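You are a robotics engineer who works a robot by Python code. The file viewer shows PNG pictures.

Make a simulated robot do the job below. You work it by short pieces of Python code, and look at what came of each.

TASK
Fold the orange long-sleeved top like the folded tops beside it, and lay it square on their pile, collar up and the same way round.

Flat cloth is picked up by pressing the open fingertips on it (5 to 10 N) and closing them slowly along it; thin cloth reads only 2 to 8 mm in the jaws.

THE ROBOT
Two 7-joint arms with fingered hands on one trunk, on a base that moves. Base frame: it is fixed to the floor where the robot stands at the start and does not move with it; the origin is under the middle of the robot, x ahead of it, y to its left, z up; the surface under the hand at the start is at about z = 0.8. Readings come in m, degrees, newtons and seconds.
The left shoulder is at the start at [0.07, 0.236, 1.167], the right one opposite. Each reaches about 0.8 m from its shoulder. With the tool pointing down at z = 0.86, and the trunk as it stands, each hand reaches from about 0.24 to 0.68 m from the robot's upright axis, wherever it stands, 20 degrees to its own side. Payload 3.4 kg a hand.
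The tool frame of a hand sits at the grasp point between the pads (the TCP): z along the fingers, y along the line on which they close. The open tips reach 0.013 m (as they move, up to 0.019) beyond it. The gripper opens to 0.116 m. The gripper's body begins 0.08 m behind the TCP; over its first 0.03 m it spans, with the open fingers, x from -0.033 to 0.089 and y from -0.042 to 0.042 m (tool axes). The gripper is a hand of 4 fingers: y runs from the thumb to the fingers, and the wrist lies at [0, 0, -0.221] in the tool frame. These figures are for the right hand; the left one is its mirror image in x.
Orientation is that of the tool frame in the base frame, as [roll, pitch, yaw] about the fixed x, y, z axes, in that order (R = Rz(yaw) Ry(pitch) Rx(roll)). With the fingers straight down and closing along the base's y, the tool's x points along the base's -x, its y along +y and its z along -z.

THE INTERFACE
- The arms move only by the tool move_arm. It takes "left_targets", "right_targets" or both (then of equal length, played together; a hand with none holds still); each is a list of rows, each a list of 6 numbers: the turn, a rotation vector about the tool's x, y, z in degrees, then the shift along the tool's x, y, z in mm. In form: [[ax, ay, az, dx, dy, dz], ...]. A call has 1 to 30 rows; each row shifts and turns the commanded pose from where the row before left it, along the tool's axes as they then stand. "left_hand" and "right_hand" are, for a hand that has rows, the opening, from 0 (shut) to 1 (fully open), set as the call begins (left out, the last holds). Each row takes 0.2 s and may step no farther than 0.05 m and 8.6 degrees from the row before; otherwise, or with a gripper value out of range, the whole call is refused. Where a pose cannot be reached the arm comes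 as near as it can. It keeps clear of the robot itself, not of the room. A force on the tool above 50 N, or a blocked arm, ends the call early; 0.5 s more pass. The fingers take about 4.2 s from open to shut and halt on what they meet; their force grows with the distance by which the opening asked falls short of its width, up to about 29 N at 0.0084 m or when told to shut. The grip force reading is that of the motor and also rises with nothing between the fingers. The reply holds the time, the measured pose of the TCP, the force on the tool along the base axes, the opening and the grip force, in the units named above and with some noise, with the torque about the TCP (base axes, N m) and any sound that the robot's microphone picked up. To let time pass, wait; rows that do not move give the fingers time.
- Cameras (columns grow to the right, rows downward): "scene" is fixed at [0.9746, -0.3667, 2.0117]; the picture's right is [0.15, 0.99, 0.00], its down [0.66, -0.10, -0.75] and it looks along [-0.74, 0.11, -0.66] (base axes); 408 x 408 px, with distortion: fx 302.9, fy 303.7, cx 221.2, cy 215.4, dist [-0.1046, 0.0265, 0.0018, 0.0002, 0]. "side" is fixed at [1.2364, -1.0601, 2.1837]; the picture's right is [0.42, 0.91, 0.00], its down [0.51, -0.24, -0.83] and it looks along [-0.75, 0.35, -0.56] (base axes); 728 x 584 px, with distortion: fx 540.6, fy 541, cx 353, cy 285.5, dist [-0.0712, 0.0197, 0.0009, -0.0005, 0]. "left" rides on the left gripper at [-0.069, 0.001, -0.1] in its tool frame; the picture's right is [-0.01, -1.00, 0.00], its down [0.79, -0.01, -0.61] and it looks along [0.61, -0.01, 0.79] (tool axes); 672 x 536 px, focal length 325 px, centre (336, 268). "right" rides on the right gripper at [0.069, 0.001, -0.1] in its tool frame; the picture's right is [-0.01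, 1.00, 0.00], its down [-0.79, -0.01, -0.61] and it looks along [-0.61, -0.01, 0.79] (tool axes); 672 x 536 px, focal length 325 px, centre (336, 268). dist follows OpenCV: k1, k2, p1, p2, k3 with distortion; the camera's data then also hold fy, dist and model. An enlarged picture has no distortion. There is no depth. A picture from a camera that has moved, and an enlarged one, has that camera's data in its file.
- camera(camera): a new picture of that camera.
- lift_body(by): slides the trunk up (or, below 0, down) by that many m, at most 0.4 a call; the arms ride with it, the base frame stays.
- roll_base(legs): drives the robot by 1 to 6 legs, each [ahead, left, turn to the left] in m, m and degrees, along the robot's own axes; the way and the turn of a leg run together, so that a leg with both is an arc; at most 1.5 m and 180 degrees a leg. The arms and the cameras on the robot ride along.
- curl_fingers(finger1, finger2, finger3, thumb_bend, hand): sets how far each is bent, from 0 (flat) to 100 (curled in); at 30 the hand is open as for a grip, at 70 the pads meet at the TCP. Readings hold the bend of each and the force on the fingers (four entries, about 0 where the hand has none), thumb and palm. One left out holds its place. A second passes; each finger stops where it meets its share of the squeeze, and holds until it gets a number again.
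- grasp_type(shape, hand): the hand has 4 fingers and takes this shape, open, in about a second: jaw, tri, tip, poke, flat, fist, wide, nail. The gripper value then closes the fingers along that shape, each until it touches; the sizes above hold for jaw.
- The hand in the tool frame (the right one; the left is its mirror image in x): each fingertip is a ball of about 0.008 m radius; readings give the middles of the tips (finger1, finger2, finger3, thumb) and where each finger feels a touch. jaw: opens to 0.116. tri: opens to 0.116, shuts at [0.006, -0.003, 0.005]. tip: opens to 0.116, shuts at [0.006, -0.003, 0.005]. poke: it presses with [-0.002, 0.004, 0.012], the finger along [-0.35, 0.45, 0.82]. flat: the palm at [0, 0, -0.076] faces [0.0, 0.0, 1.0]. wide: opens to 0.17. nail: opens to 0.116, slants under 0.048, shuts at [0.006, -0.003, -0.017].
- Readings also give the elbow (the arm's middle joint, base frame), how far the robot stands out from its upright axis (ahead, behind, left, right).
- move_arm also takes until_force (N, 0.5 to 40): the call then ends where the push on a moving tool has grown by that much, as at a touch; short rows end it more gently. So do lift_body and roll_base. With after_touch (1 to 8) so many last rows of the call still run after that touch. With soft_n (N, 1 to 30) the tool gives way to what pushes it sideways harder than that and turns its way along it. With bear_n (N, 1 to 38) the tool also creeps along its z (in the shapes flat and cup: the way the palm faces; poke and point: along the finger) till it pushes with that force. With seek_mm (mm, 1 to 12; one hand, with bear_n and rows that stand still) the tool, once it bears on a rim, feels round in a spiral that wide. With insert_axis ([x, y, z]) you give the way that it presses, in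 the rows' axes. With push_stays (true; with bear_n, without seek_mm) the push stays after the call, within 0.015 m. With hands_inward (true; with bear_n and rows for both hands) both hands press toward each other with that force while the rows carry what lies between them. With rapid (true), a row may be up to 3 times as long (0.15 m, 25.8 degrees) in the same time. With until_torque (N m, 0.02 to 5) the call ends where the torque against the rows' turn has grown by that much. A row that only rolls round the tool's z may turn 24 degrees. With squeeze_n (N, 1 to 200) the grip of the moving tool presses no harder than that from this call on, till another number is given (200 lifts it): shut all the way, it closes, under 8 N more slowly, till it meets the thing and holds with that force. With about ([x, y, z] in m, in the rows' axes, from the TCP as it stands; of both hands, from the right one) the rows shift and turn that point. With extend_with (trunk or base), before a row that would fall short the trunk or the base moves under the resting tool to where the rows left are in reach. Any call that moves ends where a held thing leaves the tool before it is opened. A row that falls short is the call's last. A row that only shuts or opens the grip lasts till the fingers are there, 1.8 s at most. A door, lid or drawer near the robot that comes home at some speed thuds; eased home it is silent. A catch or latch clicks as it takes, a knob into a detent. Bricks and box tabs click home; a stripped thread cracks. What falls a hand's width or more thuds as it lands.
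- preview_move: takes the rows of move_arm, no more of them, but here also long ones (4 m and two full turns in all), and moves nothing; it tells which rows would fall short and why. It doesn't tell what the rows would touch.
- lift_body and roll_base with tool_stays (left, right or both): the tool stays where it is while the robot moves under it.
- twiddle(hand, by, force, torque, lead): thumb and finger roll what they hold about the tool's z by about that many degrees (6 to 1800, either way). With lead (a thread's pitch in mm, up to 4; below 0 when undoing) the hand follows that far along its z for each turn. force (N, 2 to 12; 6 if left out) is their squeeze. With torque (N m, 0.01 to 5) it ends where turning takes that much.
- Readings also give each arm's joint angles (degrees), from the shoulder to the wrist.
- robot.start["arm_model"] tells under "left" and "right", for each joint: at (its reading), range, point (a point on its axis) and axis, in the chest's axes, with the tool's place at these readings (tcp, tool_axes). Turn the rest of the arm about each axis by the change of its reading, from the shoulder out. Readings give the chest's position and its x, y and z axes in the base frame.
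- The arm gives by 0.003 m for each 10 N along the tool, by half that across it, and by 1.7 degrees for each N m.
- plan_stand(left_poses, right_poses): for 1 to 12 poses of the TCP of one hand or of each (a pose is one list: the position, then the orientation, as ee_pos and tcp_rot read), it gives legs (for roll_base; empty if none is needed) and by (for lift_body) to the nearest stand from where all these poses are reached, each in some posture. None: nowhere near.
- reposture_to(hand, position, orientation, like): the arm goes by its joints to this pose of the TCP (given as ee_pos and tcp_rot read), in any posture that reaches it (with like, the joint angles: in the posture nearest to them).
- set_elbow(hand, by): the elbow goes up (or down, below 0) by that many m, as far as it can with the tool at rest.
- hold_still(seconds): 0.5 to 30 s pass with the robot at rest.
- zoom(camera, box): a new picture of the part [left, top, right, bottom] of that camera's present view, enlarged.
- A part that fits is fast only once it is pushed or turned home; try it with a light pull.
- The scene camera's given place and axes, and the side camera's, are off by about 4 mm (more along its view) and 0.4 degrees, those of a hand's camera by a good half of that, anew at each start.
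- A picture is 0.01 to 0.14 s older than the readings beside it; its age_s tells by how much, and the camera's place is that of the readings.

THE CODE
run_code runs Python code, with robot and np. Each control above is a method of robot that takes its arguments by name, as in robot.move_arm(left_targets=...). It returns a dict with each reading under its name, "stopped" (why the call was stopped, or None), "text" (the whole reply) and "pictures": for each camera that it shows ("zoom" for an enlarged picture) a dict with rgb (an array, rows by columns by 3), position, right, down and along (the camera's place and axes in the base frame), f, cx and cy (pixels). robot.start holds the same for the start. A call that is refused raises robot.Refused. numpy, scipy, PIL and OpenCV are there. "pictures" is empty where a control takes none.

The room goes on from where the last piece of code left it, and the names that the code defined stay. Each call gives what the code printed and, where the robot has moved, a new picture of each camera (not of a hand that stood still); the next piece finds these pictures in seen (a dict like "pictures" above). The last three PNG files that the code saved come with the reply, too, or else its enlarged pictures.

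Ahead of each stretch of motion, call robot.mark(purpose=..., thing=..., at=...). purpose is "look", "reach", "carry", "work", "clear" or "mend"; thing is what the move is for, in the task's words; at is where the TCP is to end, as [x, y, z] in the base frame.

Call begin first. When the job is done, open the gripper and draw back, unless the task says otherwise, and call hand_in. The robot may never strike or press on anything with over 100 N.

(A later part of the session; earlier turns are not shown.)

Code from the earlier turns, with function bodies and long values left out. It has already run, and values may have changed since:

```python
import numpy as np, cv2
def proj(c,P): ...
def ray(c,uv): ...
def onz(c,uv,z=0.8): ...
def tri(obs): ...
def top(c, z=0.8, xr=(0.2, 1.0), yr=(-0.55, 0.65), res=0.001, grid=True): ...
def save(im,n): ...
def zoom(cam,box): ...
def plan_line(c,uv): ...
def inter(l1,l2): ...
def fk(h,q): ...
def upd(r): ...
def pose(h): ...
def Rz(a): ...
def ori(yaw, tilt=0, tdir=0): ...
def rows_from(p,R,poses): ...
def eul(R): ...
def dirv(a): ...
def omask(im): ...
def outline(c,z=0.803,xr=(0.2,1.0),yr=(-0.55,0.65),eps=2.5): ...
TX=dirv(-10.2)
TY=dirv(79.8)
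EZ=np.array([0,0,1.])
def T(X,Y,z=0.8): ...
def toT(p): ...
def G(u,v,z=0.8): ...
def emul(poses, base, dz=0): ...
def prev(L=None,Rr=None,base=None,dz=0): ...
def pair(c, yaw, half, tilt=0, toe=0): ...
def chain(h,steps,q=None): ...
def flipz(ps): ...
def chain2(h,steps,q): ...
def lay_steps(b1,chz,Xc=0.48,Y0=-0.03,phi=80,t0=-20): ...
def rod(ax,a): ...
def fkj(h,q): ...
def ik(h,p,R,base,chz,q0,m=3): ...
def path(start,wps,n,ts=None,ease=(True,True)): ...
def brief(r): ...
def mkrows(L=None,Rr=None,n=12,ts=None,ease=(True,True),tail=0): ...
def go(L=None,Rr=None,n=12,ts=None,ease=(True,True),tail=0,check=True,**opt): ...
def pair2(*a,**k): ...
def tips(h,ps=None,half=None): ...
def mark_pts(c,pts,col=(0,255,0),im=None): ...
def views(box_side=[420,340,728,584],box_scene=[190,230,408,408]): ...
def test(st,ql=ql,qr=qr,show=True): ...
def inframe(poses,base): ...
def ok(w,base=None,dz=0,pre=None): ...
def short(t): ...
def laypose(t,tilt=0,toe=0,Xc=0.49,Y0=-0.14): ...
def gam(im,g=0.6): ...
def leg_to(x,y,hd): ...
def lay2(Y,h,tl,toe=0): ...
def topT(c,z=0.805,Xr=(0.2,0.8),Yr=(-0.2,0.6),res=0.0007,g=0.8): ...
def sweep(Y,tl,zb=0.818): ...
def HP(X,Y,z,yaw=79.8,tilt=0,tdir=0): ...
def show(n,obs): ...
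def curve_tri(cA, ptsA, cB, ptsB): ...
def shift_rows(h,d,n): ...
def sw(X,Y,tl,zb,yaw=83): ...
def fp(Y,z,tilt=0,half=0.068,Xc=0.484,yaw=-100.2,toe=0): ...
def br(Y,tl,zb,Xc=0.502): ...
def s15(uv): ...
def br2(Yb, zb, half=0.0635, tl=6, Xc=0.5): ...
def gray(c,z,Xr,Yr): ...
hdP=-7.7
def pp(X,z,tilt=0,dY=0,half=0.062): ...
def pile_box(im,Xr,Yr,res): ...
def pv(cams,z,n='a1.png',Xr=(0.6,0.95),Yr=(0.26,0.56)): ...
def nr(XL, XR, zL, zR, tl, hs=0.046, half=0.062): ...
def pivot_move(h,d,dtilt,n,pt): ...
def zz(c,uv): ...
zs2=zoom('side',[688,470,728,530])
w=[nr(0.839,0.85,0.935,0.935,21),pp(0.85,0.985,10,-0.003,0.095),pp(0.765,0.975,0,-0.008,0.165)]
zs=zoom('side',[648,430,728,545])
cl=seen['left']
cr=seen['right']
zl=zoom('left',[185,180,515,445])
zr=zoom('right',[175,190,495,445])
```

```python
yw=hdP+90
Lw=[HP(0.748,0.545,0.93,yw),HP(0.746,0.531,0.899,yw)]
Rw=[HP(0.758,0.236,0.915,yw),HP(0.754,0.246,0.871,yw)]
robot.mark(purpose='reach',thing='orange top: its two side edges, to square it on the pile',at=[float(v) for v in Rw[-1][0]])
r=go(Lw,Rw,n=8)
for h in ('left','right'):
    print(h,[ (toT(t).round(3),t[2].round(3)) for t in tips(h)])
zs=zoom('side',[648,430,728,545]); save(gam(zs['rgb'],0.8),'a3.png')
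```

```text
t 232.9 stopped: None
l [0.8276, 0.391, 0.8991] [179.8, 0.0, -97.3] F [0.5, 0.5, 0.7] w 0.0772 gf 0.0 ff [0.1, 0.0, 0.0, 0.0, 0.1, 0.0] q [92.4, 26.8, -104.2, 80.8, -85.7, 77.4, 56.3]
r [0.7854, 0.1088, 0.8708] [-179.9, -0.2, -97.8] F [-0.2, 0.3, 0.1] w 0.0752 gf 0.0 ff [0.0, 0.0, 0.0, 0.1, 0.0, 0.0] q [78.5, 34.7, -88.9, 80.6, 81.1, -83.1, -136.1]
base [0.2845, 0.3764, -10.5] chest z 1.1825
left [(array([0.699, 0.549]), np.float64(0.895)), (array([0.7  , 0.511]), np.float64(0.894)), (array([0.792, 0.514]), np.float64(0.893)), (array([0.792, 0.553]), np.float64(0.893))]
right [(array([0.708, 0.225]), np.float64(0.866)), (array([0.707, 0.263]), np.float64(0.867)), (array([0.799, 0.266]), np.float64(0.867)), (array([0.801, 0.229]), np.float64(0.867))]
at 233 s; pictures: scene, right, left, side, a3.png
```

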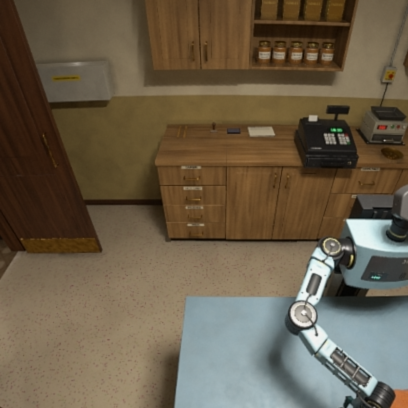

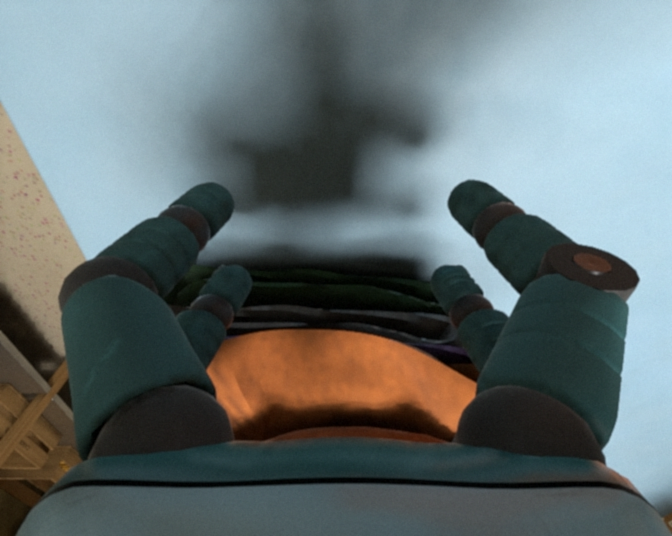

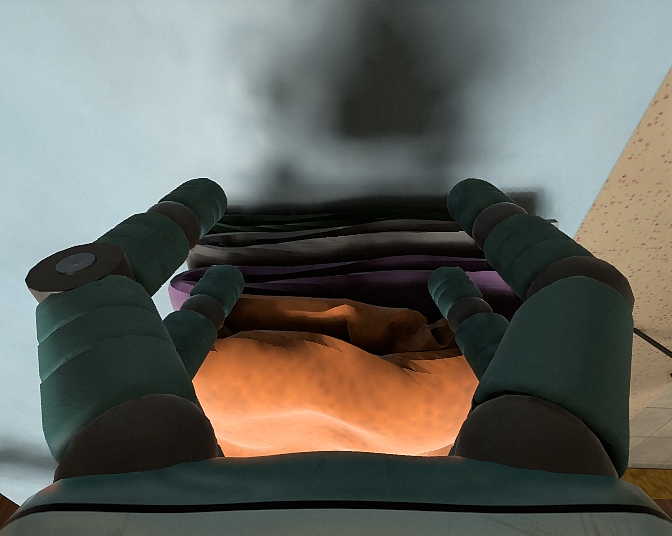

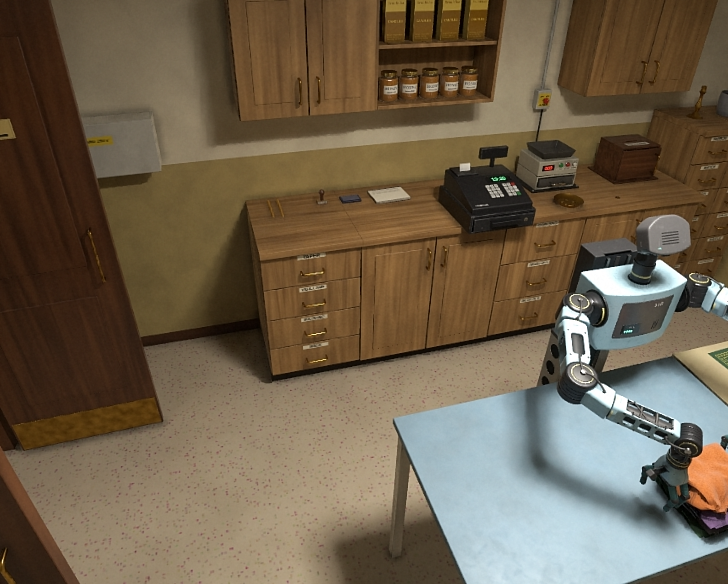

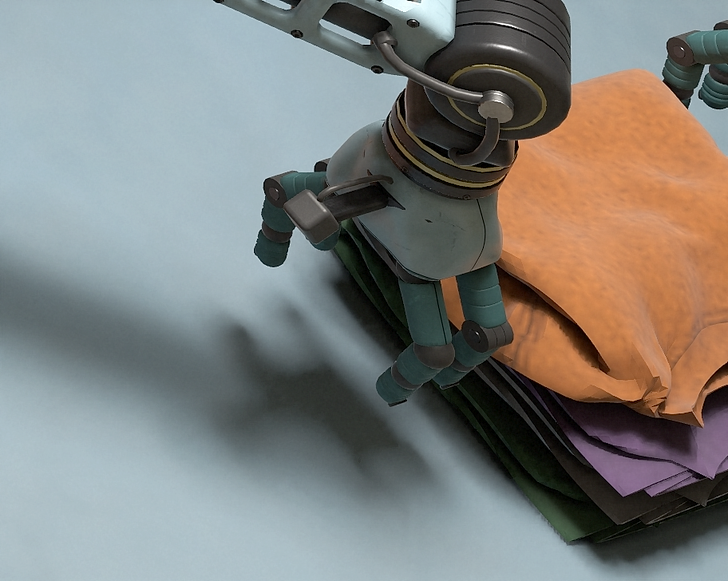

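```python
cl2=seen['left']; cr2=seen['right']
def ray2(c,uv):
    P=onz(c,uv,0.85); o=np.array(c['position']); return np.array([toT(o)[1],o[2]]),np.array([toT(P)[1]-toT(o)[1],0.85-o[2]]),toT(P)[0]
def yz(c1,u1,c2,u2):
    o1,d1,x1=ray2(c1,u1); o2,d2,x2=ray2(c2,u2); t=np.linalg.solve(np.c_[d1,-d2],o2-o1); p=o1+t[0]*d1
    return p.round(4), toT(onz(c1,u1,p[1]))[0].round(3), toT(onz(c2,u2,p[1]))[0].round(3)
print('flange mid',yz(cr,(350,236),cr2,(318,329)))
print('flange near',yz(cr,(430,247),cr2,(447,365)))
print('left bottom layer',yz(cl,(290,254),cl2,(290,295)))
print('left top layer',yz(cl,(275,274),cl2,(270,330)))
print('purple left',yz(cl,(290,237),cl2,(290,264)))
zl=zoom('left',[160,200,540,460]); zr=zoom('right',[160,230,520,460])
save(np.hstack([gam(zl['rgb'],0.7),gam(zr['rgb'],0.7)]),'a2.png')
```

```text
flange mid (array([0.2915, 0.8672]), np.float64(0.76), np.float64(0.762))
flange near (array([0.2832, 0.892 ]), np.float64(0.707), np.float64(0.71))
left bottom layer (array([0.4989, 0.8894]), np.float64(0.729), np.float64(0.726))
left top layer (array([0.4951, 0.9073]), np.float64(0.721), np.float64(0.72))
purple left (array([0.4936, 0.8589]), np.float64(0.726), np.float64(0.723))
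at 233 s; pictures: a2.png
```

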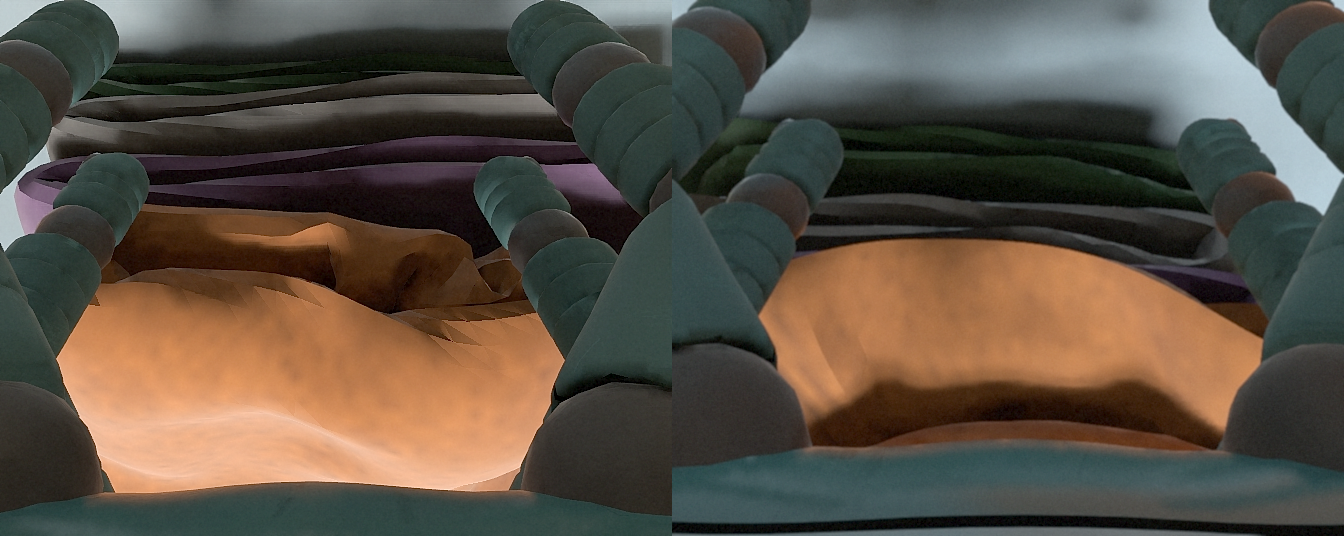

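```python
Rw=[HP(0.7535,0.260,0.866,yw),HP(0.753,0.275,0.876,yw),HP(0.752,0.290,0.893,yw)]
robot.mark(purpose='work',thing='orange top: tuck the sleeve edge in, square with the pile',at=[float(v) for v in Rw[-1][0]])
r=go(None,Rw,n=12,until_force=5)
for h in ('left','right'):
    print(h,[ (toT(t).round(3),t[2].round(3)) for t in tips(h)])
zs=zoom('side',[648,430,728,545]); save(gam(zs['rgb'],0.8),'a3.png')
zl=zoom('left',[160,200,540,460]); zr=zoom('right',[160,230,520,460])
save(np.hstack([gam(zl['rgb'],0.7),gam(zr['rgb'],0.7)]),'a2.png')
```

```text
t 236.1 stopped: None
l [0.8279, 0.3907, 0.8987] [179.8, 0.0, -97.3] F [0.2, 0.7, 0.4] w 0.0772 gf 0.1 ff [0.0, 0.0, 0.1, 0.1, 0.1, 0.1] q [92.4, 26.7, -104.2, 80.7, -85.7, 77.4, 56.2]
r [0.792, 0.1525, 0.8927] [-179.9, 0.3, -97.8] F [0.1, -0.2, -0.8] w 0.0752 gf 0.1 ff [0.0, 0.1, 0.0, 0.0, 0.0, 0.1] q [80.0, 29.1, -87.3, 79.6, 81.8, -85.9, -131.9]
base [0.2845, 0.3764, -10.5] chest z 1.1825
left [(array([0.699, 0.548]), np.float64(0.895)), (array([0.7 , 0.51]), np.float64(0.894)), (array([0.792, 0.514]), np.float64(0.893)), (array([0.792, 0.553]), np.float64(0.893))]
right [(array([0.707, 0.269]), np.float64(0.888)), (array([0.706, 0.307]), np.float64(0.889)), (array([0.797, 0.311]), np.float64(0.889)), (array([0.8  , 0.274]), np.float64(0.889))]
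at 236 s; pictures: scene, right, side, a3.png, a2.png
```

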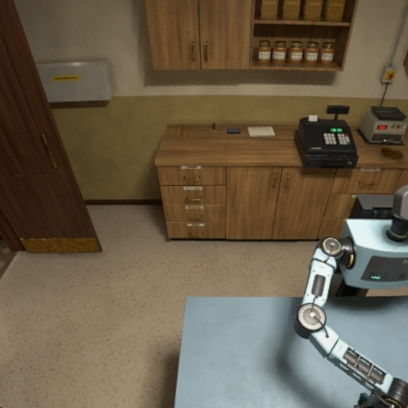

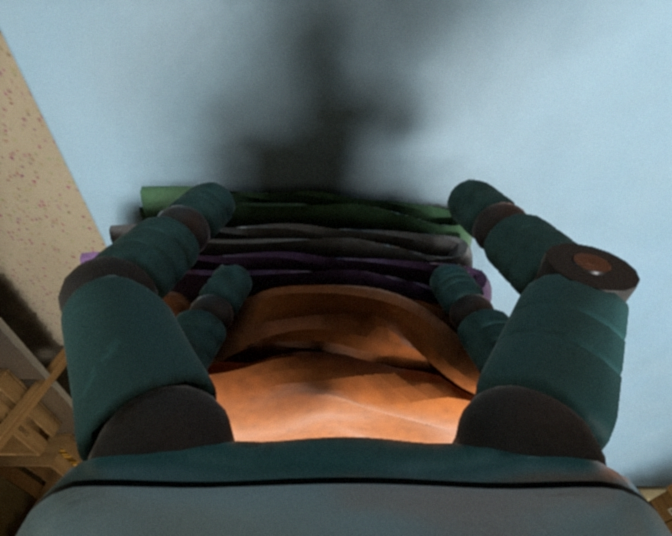

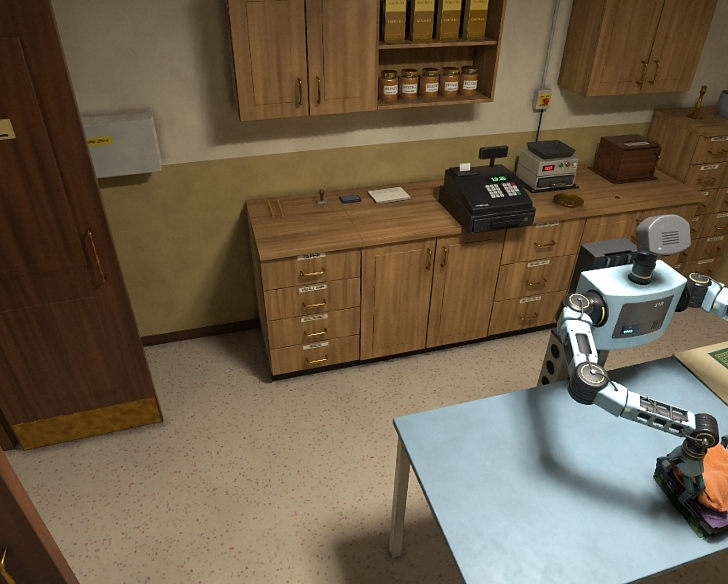

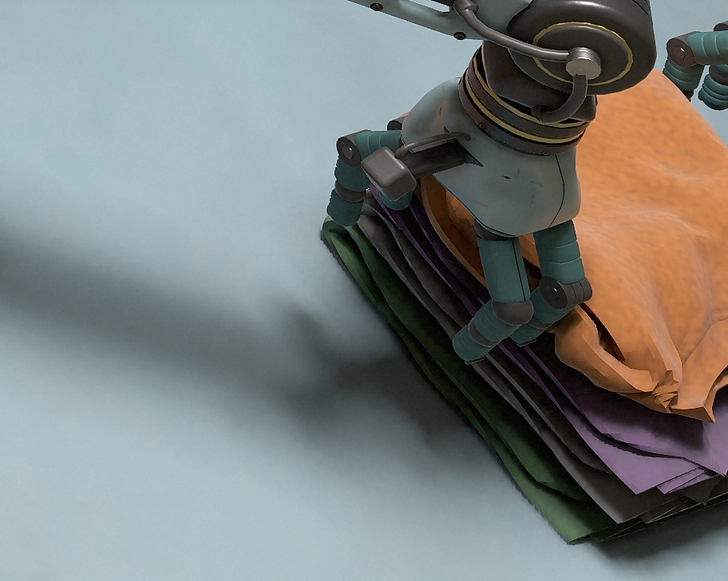

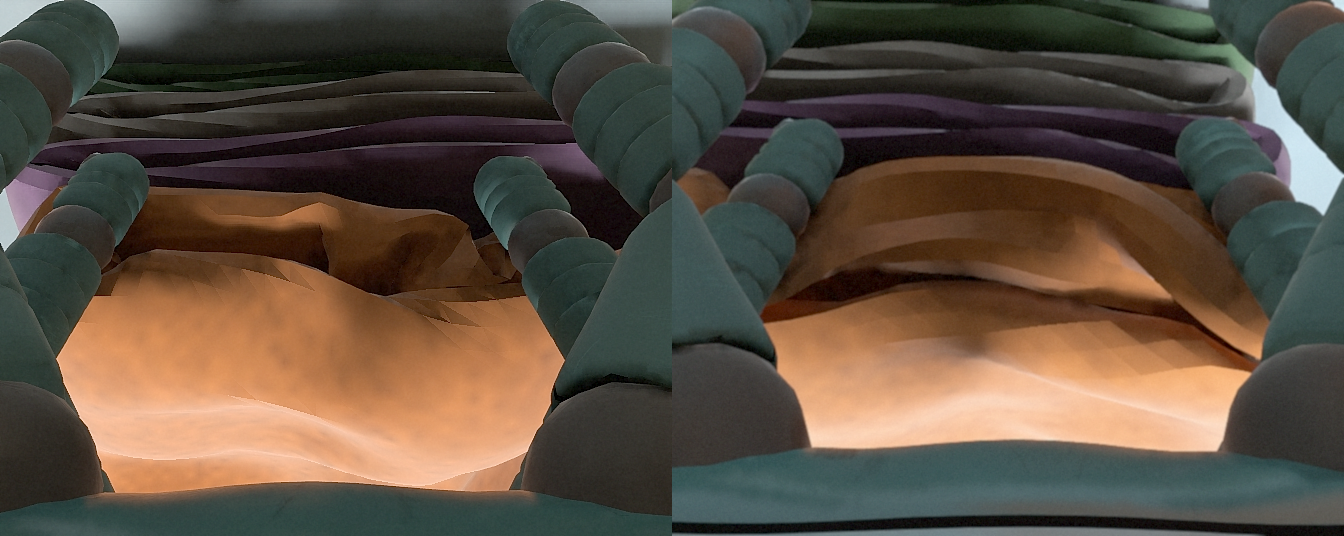

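```python
Lw=[HP(0.746,0.548,0.905,yw),HP(0.755,0.556,0.95,yw),HP(0.762,0.556,1.01,yw)]
Rw=[HP(0.753,0.268,0.897,yw),HP(0.762,0.252,0.945,yw),HP(0.772,0.252,1.01,yw)]
robot.mark(purpose='clear',thing='orange top on the pile',at=[float(v) for v in Rw[-1][0]])
r=go(Lw,Rw,n=11)
zs=zoom('side',[648,430,728,545]); save(gam(zs['rgb'],0.8),'a3.png')
zl=zoom('left',[185,150,515,415]); zr=zoom('right',[175,150,495,415])
save(np.hstack([gam(zl['rgb'],0.7),gam(zr['rgb'],0.7)]),'a2.png')
pv([r['pictures']['left'],r['pictures']['right']] if r.get('pictures') else [zl,zr],0.90,Yr=(0.24,0.56))
```

```text
t 238.8 stopped: None
l [0.8485, 0.4122, 1.0104] [179.7, 0.0, -97.8] F [0.4, 0.2, -0.4] w 0.0772 gf 0.0 ff [0.0, 0.1, 0.0, 0.0, 0.0, 0.0] q [102.9, 28.9, -99.7, 77.4, -78.2, 89.3, 50.0]
r [0.8045, 0.1106, 1.0101] [179.5, -0.1, -97.7] F [-0.2, -0.1, -0.8] w 0.0752 gf 0.1 ff [0.0, 0.0, 0.1, 0.0, 0.1, 0.1] q [91.8, 31.2, -83.1, 75.1, 89.6, -98.3, -138.6]
base [0.2845, 0.3764, -10.5] chest z 1.1802
at 239 s; pictures: scene, right, left, side, a3.png, a2.png, a1.png
```

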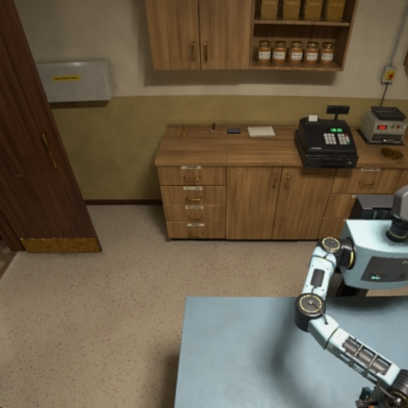

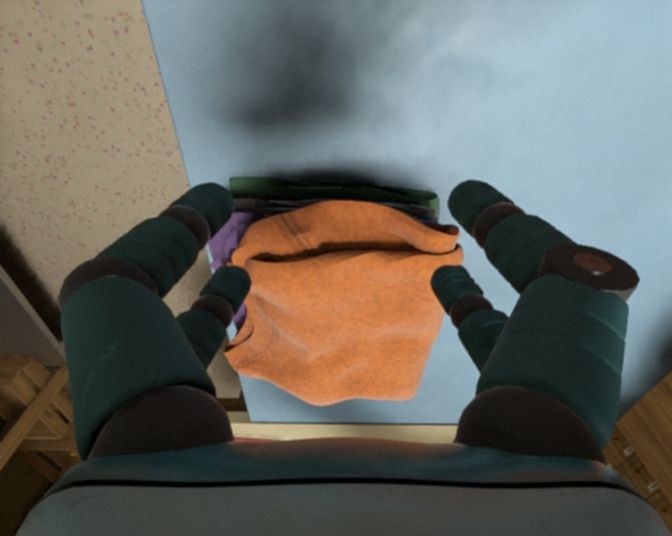

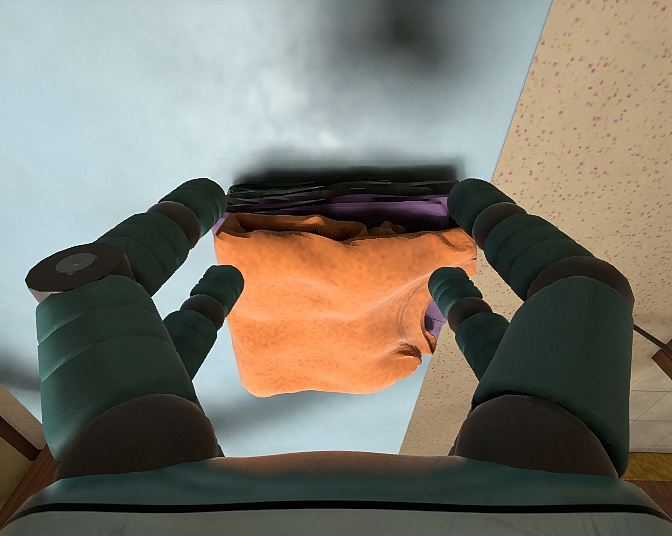

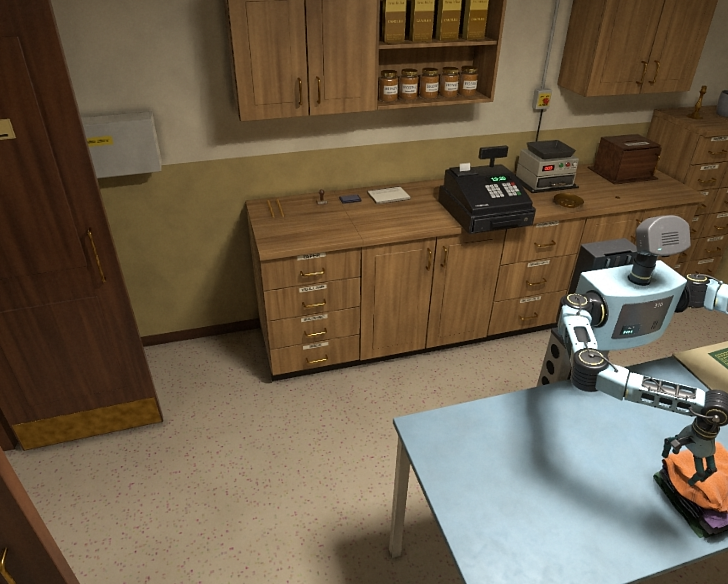

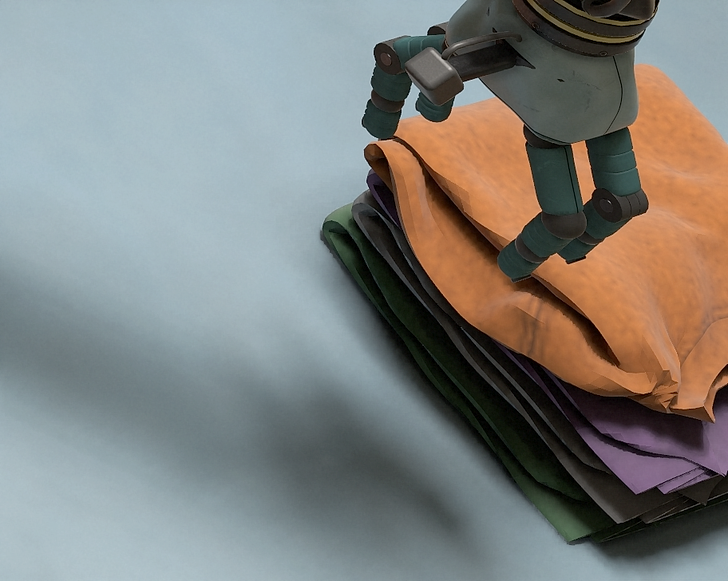

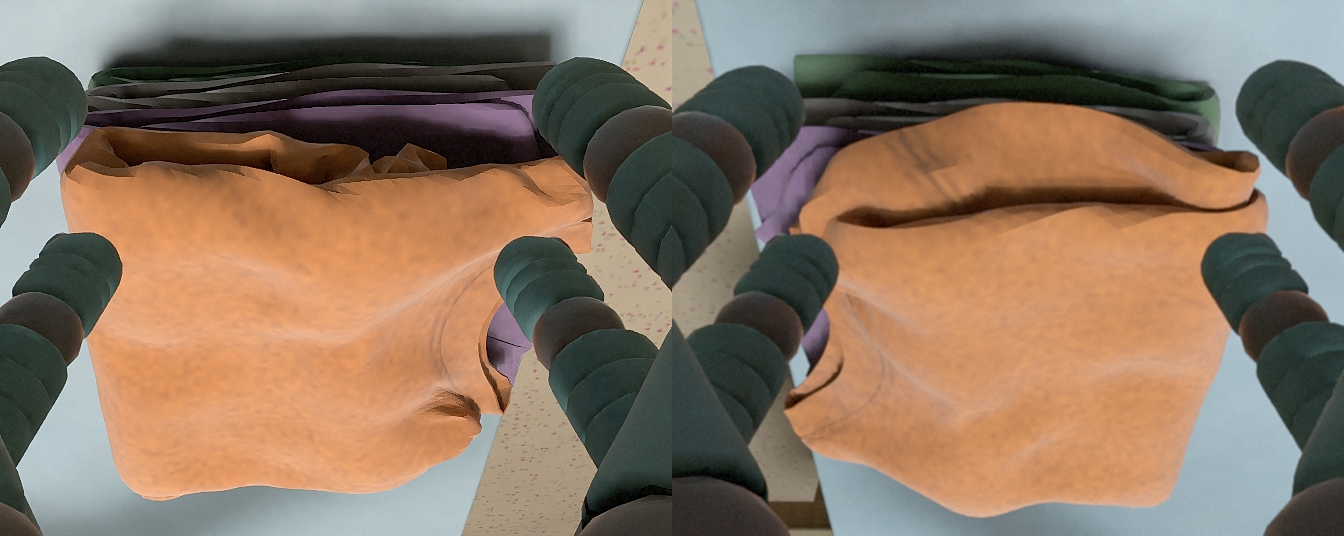

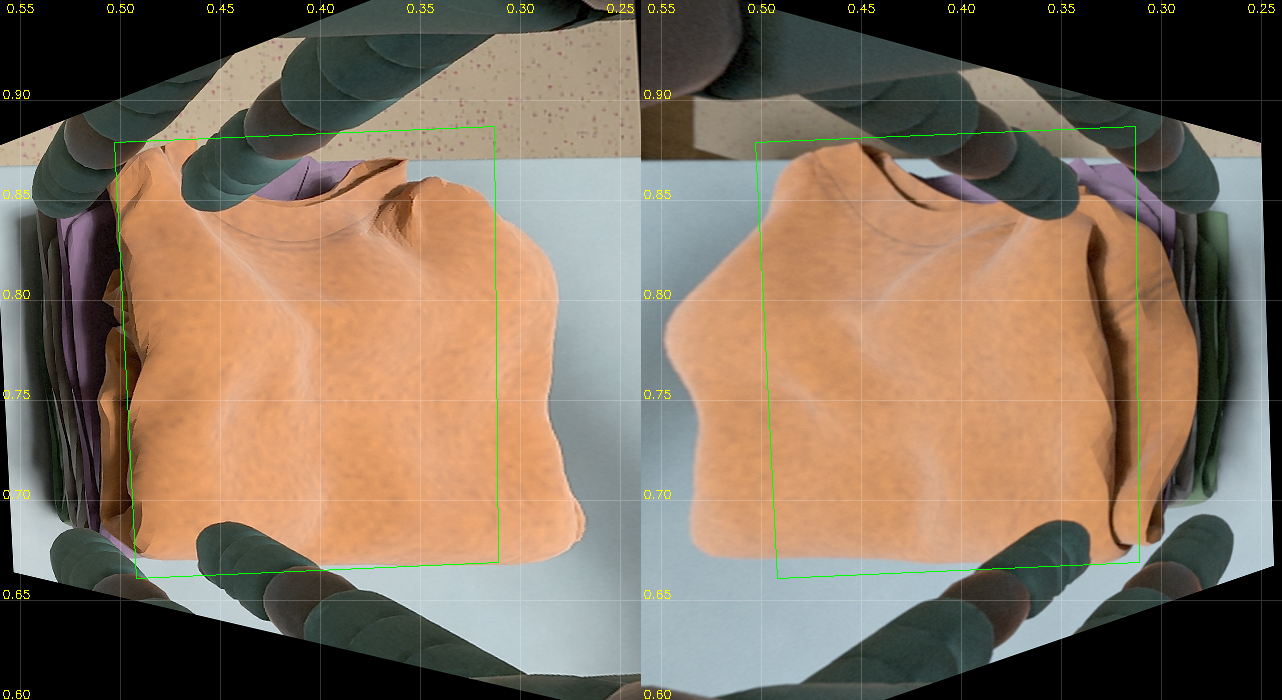

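```python
from scipy.ndimage import gaussian_filter as gf
Xs=np.arange(0.90,0.65,-0.0006); Ys=np.arange(0.53,0.28,-0.0006); A,B=np.meshgrid(Xs,Ys,indexing='ij')
def warp(c,z):
    P=A[...,None]*TX+B[...,None]*TY+z*EZ; uv,_=proj(c,P)
    im=cv2.remap(c['rgb'].astype(np.float32),uv[...,0].astype(np.float32),uv[...,1].astype(np.float32),cv2.INTER_LINEAR)
    m=(im[...,0]>1.35*im[...,1])&(im[...,1]>1.1*im[...,2])
    g=np.log(im[...,:2].sum(-1)+5); g=gf(g,1.2)-gf(g,6)
    return np.clip(g,-0.03,0.03)*m,m
zsx=np.arange(0.88,0.962,0.001); S=[]
for z_ in zsx:
    a,ma=warp(zl,z_); b,mb=warp(zr,z_)
    s=gf(a*b,12)/np.sqrt(gf(a*a,12)*gf(b*b,12)+1e-12); S.append(s*(gf((ma&mb)*1.,6)>0.8))
S=np.array(S); S=gf(S,(0.8,0,0)); H=zsx[S.argmax(0)]; C=S.max(0)
print('     Y:',' '.join('%.2f '%y for y in np.arange(0.49,0.31,-0.02)))
for x in np.arange(0.86,0.67,-0.015):
    i=int((0.90-x)/0.0006)
    print('%.3f  '%x,' '.join(('%.3f'%H[i,int((0.53-y)/0.0006)] if C[i,int((0.53-y)/0.0006)]>0.3 else '  -  ') for y in np.arange(0.49,0.31,-0.02)))
im=cv2.applyColorMap(((H-0.88)/0.08*255).astype(np.uint8),cv2.COLORMAP_JET)[...,::-1]*(C>0.3)[...,None]
save(im.astype(np.uint8),'a1.png')
```

```text
Y: 0.49  0.47  0.45  0.43  0.41  0.39  0.37  0.35  0.33 
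0.860   0.894   -     -     -     -     -     -     -     -  
0.845     -     -   0.880 0.903 0.892 0.896   -     -     -  
0.830     -     -     -     -   0.906 0.899 0.895   -     -  
0.815     -     -     -     -     -     -     -   0.894 0.922
0.800     -     -     -   0.918   -     -     -     -   0.923
0.785     -     -   0.932 0.918   -     -     -     -   0.923
0.770   0.926   -     -     -     -     -     -     -   0.921
0.755     -     -     -     -   0.916 0.917 0.917 0.918 0.919
0.740     -     -     -     -   0.915 0.917 0.917 0.917 0.919
0.725     -     -     -   0.917 0.914   -     -   0.918   -  
0.710     -     -     -     -     -     -     -     -     -  
0.695   0.920   -   0.939   -   0.906   -     -   0.941   -  
0.680     -     -     -     -   0.906 0.880   -     -     -
at 239 s; pictures: a1.png
```

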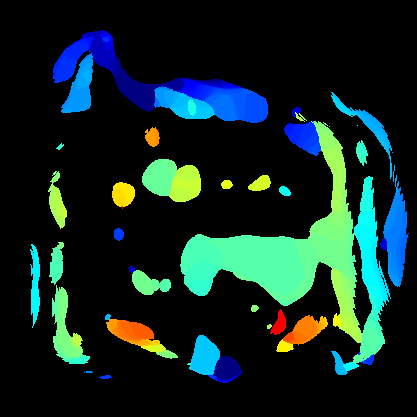

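```python
a=nr(0.772,0.772,0.975,0.975,11,half=0.075)[0]; b=nr(0.774,0.774,0.948,0.948,15,half=0.055)[0]; c_=nr(0.777,0.777,0.896,0.896,15,half=0.055)[0]
robot.mark(purpose='work',thing='orange top: pat the swell at its left edge flat',at=[float(v) for v in c_[0]])
r=go([a,b],None,n=8,ease=(True,False))
r=go([c_],None,n=11,ease=(False,False),until_force=6)
print([ (toT(t).round(3),t[2].round(3)) for t in tips('left')])
zl2=zoom('left',[0,100,380,440]); zr2=zoom('right',[175,150,495,415])
save(np.hstack([gam(zl2['rgb'],0.6),gam(zr2['rgb'],0.7)]),'a2.png')
```

```text
t 242.0 stopped: None
l [0.885, 0.3109, 0.9647] [-164.8, 0.0, -97.7] F [0.6, 1.1, 0.5] w 0.0772 gf 0.0 ff [0.1, 0.1, 0.1, 0.0, 0.0, 0.0] q [98.7, 13.3, -104.2, 69.7, -91.1, 73.6, 59.9]
r [0.8044, 0.1102, 1.01] [179.5, -0.1, -97.7] F [-0.1, 0.2, -0.7] w 0.0752 gf 0.1 ff [0.0, 0.0, 0.0, 0.0, 0.0, 0.0] q [91.5, 31.3, -83.2, 75.2, 89.4, -98.0, -138.6]
base [0.2845, 0.3764, -10.5] chest z 1.1834
t 244.7 stopped: stopped in row 11 (left hand): the force on the tool changed by as much as was asked; the commanded pose now lies on the row's line, as far along as the tool got
l [0.8863, 0.3107, 0.9249] [-165.3, 0.1, -97.7] F [0.6, 0.9, 4.3] w 0.0772 gf 0.0 ff [0.1, 0.0, 0.0, 0.1, 0.0, 0.1] q [94.7, 12.2, -105.8, 67.6, -93.1, 70.3, 59.9]
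r [0.8048, 0.1102, 1.0098] [179.5, -0.1, -97.7] F [-0.2, -0.2, -0.5] w 0.0752 gf 0.0 ff [0.0, 0.1, 0.0, 0.0, 0.0, 0.1] q [91.5, 31.2, -83.3, 75.0, 89.4, -98.0, -138.7]
base [0.2845, 0.3764, -10.5] chest z 1.1833
[(array([0.773, 0.48 ]), np.float64(0.91)), (array([0.774, 0.443]), np.float64(0.908)), (array([0.864, 0.445]), np.float64(0.931)), (array([0.864, 0.484]), np.float64(0.931))]
at 245 s; pictures: scene, left, side, a2.png
```

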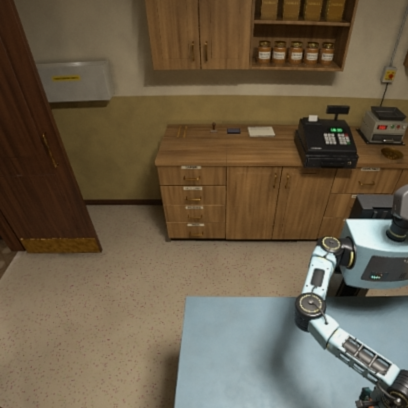

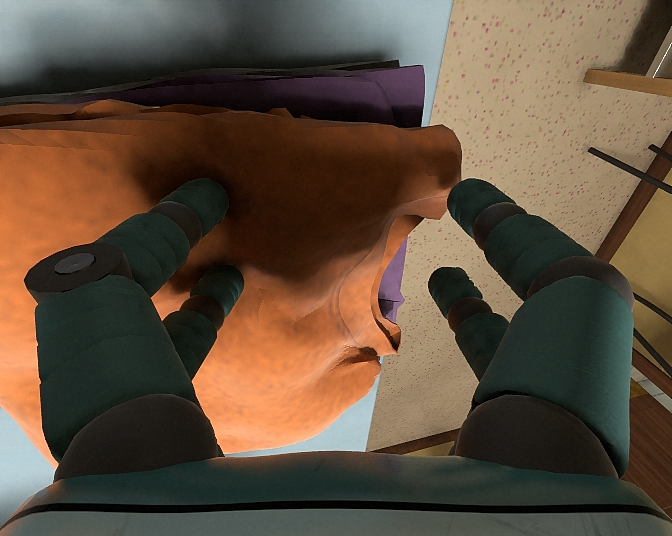

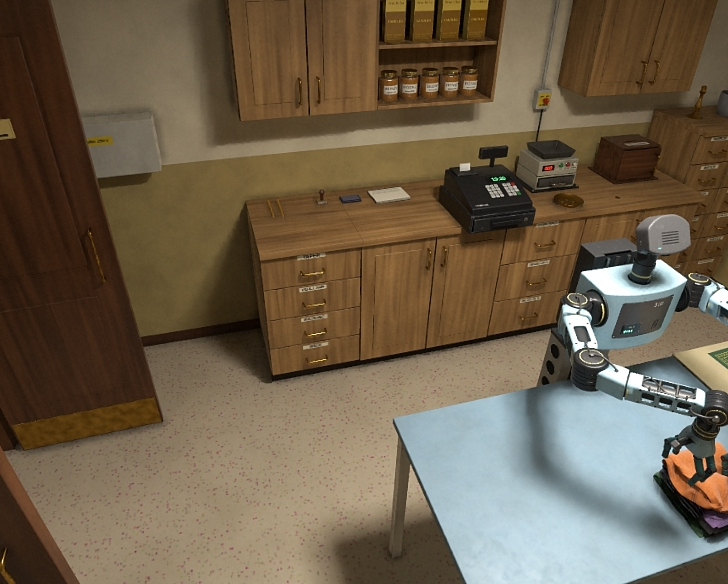

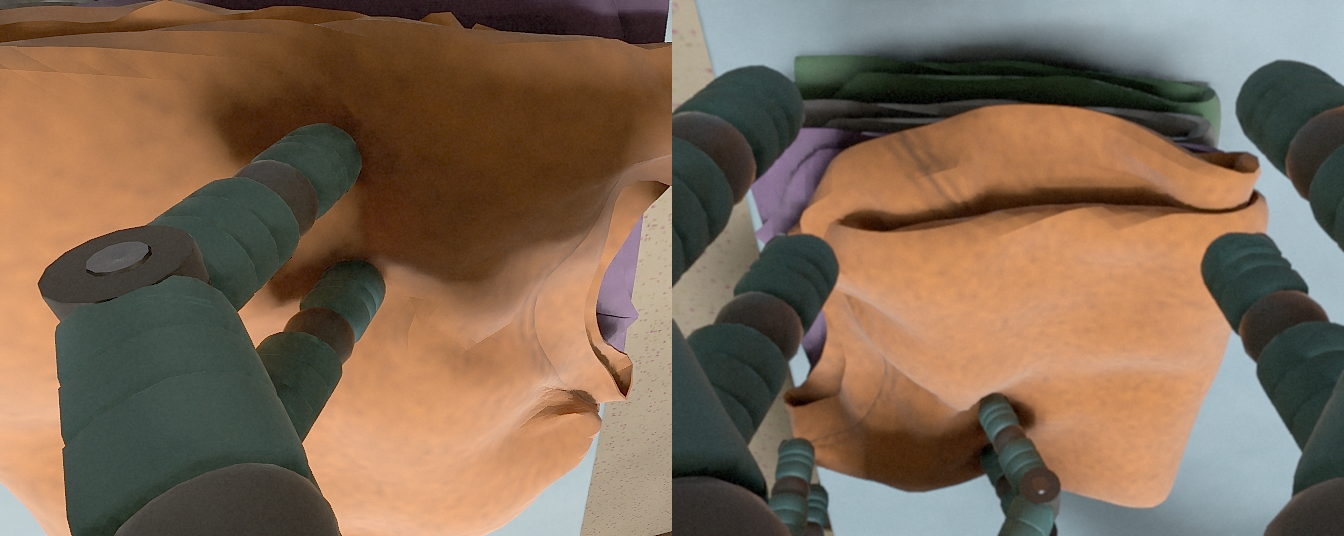

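```python
Lw=[nr(0.773,0.773,0.955,0.955,14,half=0.056)[0],HP(0.775,0.52,1.03,yw,6,hdP),HP(0.715,0.57,1.07,yw)]
Rw=[HP(0.765,0.25,1.025,yw),HP(0.745,0.245,1.05,yw),HP(0.725,0.24,1.07,yw)]
robot.mark(purpose='clear',thing='orange top on the pile',at=[float(v) for v in Lw[-1][0]])
r=go(Lw,Rw,n=13,left_hand=1.0,right_hand=1.0)
zs=zoom('side',[648,430,728,545]); save(gam(zs['rgb'],0.8),'a3.png')
zl=zoom('left',[230,130,530,370]); zr=zoom('right',[150,130,450,370])
save(np.hstack([gam(zl['rgb'],0.7),gam(zr['rgb'],0.7)]),'a2.png')
pv([zl,zr],0.905,Yr=(0.24,0.56))
```

```text
t 247.9 stopped: None
l [0.8041, 0.4359, 1.0687] [-179.8, -0.2, -97.9] F [0.6, 0.3, 0.1] w 0.1142 gf 0.1 ff [0.1, 0.1, 0.0, 0.0, 0.0, 0.0] q [109.0, 37.6, -96.1, 91.2, -75.1, 94.9, 55.8]
r [0.7558, 0.1083, 1.0702] [180.0, -0.1, -97.7] F [-0.3, 0.4, -0.3] w 0.1155 gf 0.1 ff [0.0, 0.0, 0.0, 0.0, 0.0, 0.1] q [95.7, 38.8, -78.5, 88.7, 94.0, -105.1, -131.7]
base [0.2845, 0.3764, -10.5] chest z 1.1834
at 248 s; pictures: scene, right, left, side, a3.png, a2.png, a1.png
```

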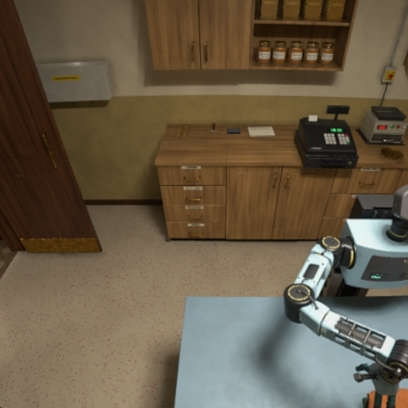

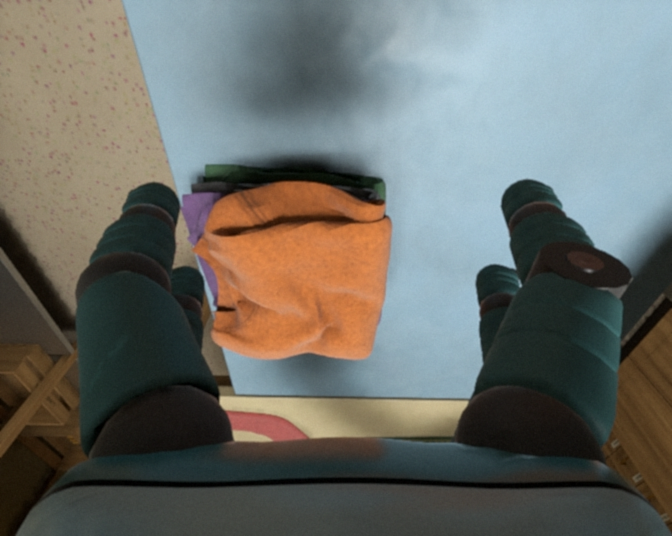

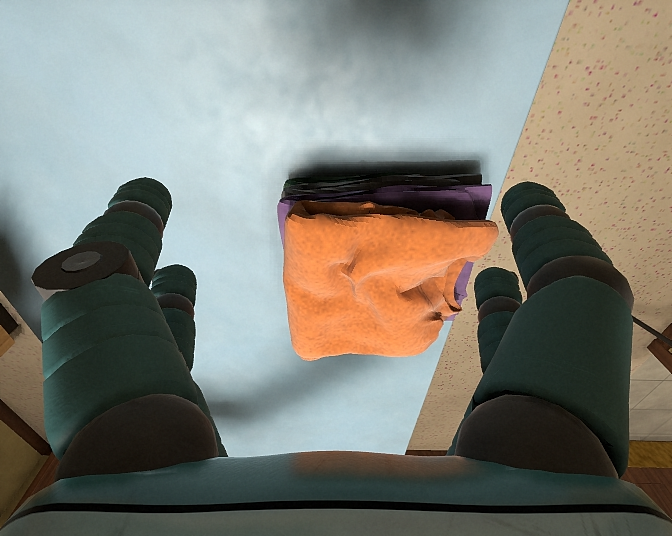

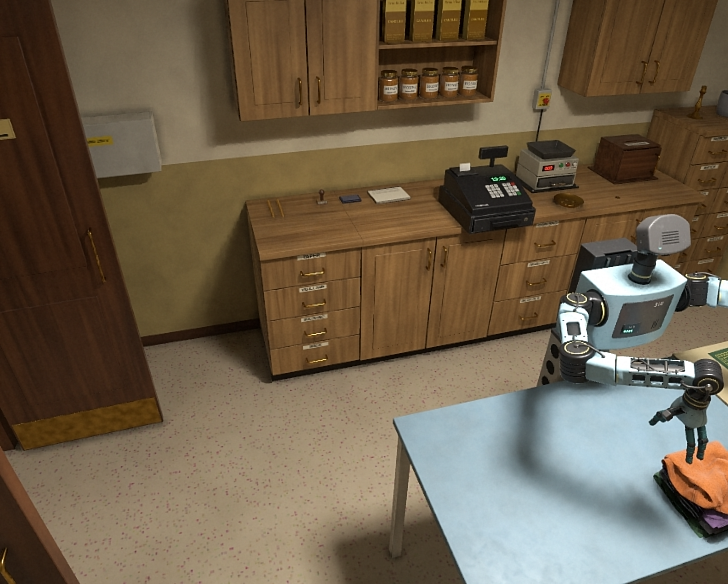

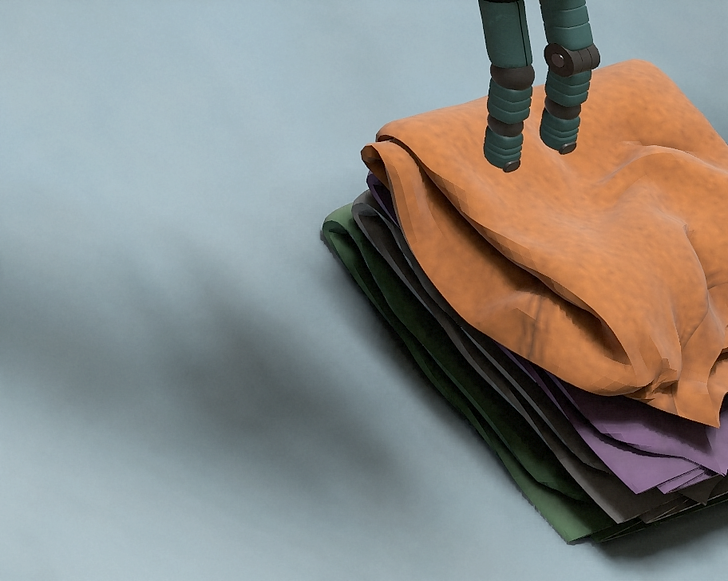

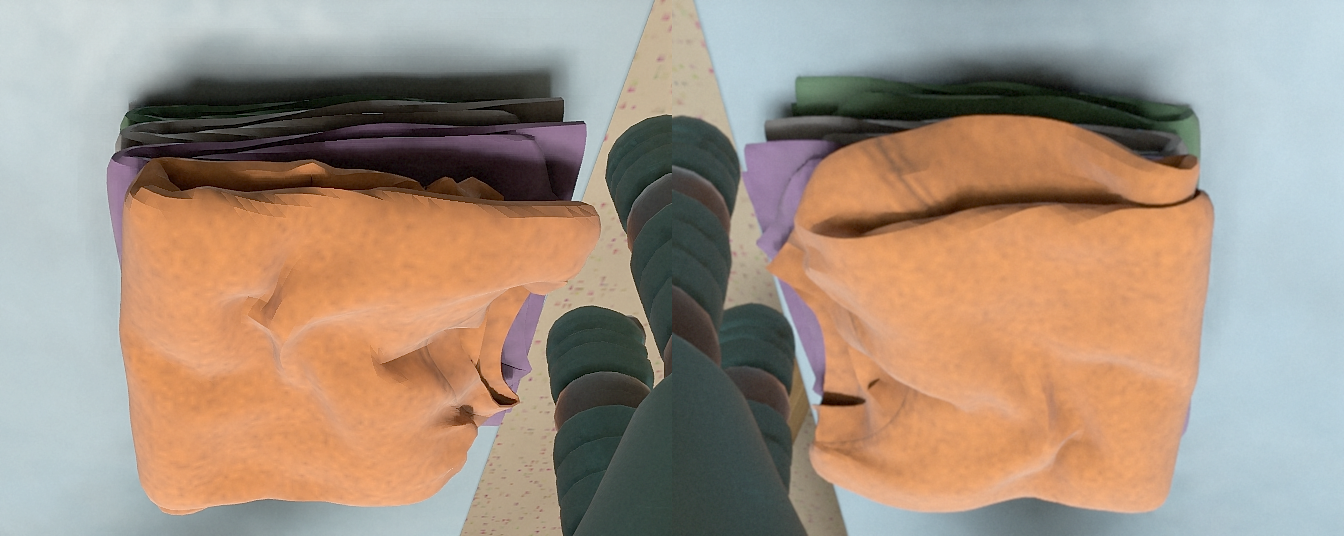

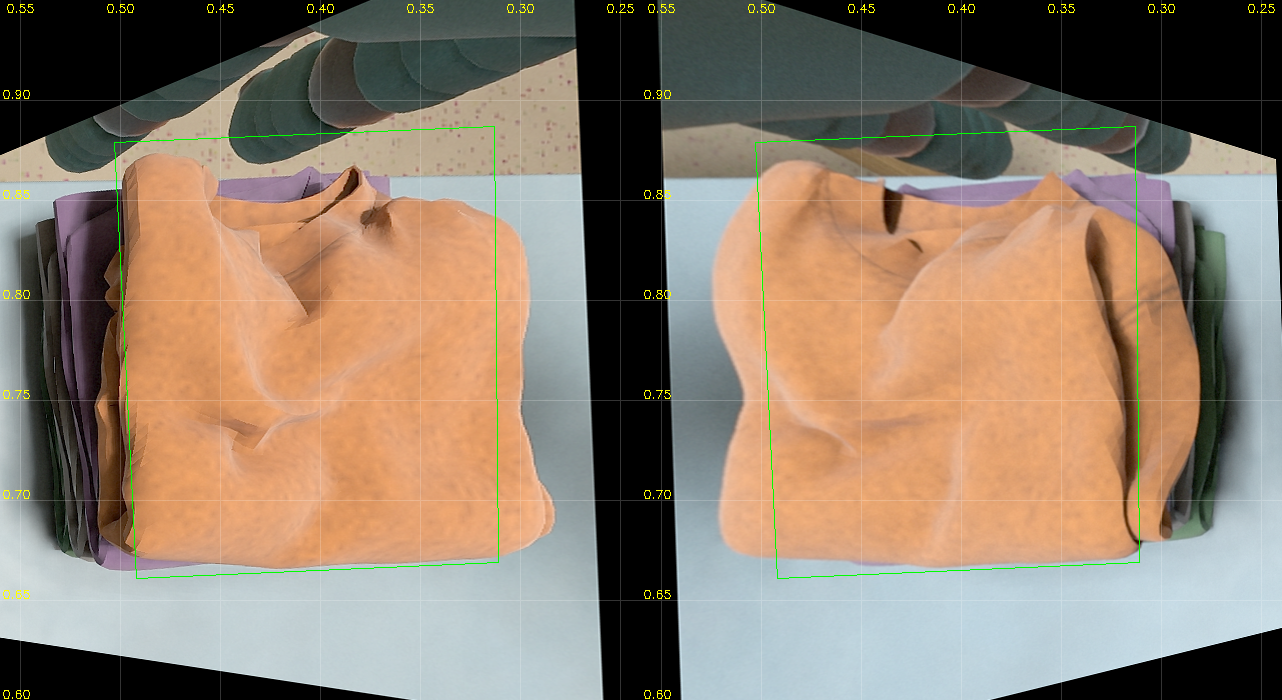

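```python
zl=zoom('left',[270,185,510,370]); zr=zoom('right',[175,170,415,365])
save(gam(zl['rgb'],1.0),'a2.png'); save(gam(zr['rgb'],0.9),'a3.png')
S=[]
for z_ in zsx:
    a,ma=warp(zl,z_); b,mb=warp(zr,z_)
    s=gf(a*b,12)/np.sqrt(gf(a*a,12)*gf(b*b,12)+1e-12); S.append(s*(gf((ma&mb)*1.,6)>0.8))
S=np.array(S); S=gf(S,(0.8,0,0)); H=zsx[S.argmax(0)]; C=S.max(0)
print('     Y:',' '.join('%.2f '%y for y in np.arange(0.49,0.31,-0.02)))
for x in np.arange(0.86,0.67,-0.015):
    i=int((0.90-x)/0.0006)
    print('%.3f  '%x,' '.join(('%.3f'%H[i,int((0.53-y)/0.0006)] if C[i,int((0.53-y)/0.0006)]>0.25 else '  -  ') for y in np.arange(0.49,0.31,-0.02)))
im=cv2.applyColorMap(((H-0.88)/0.08*255).astype(np.uint8),cv2.COLORMAP_JET)[...,::-1]*(C>0.25)[...,None]
save(im.astype(np.uint8),'a1.png')
```

```text
Y: 0.49  0.47  0.45  0.43  0.41  0.39  0.37  0.35  0.33 
0.860   0.908 0.880   -     -     -     -     -     -     -  
0.845   0.913 0.919 0.898 0.887 0.903 0.883 0.891 0.893 0.883
0.830   0.895   -   0.915 0.904 0.924 0.901   -   0.886   -  
0.815   0.922   -     -   0.915 0.916 0.902   -   0.930 0.925
0.800   0.922   -     -     -     -     -   0.888   -   0.926
0.785   0.917   -   0.950 0.910 0.923   -     -     -   0.925
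0.770   0.913   -     -     -   0.897 0.921   -     -   0.921
0.755   0.913   -   0.880   -   0.916   -     -     -   0.919
0.740   0.915 0.925 0.926 0.912 0.914   -   0.914 0.916 0.917
0.725   0.918 0.926 0.926 0.913 0.912 0.920   -   0.916 0.921
0.710   0.918 0.927 0.925   -     -   0.906 0.922   -     -  
0.695   0.920 0.928 0.925   -   0.916 0.920 0.923 0.925 0.926
0.680   0.918 0.924   -   0.916 0.915 0.918 0.917 0.924 0.924
at 248 s; pictures: a2.png, a3.png, a1.png
```

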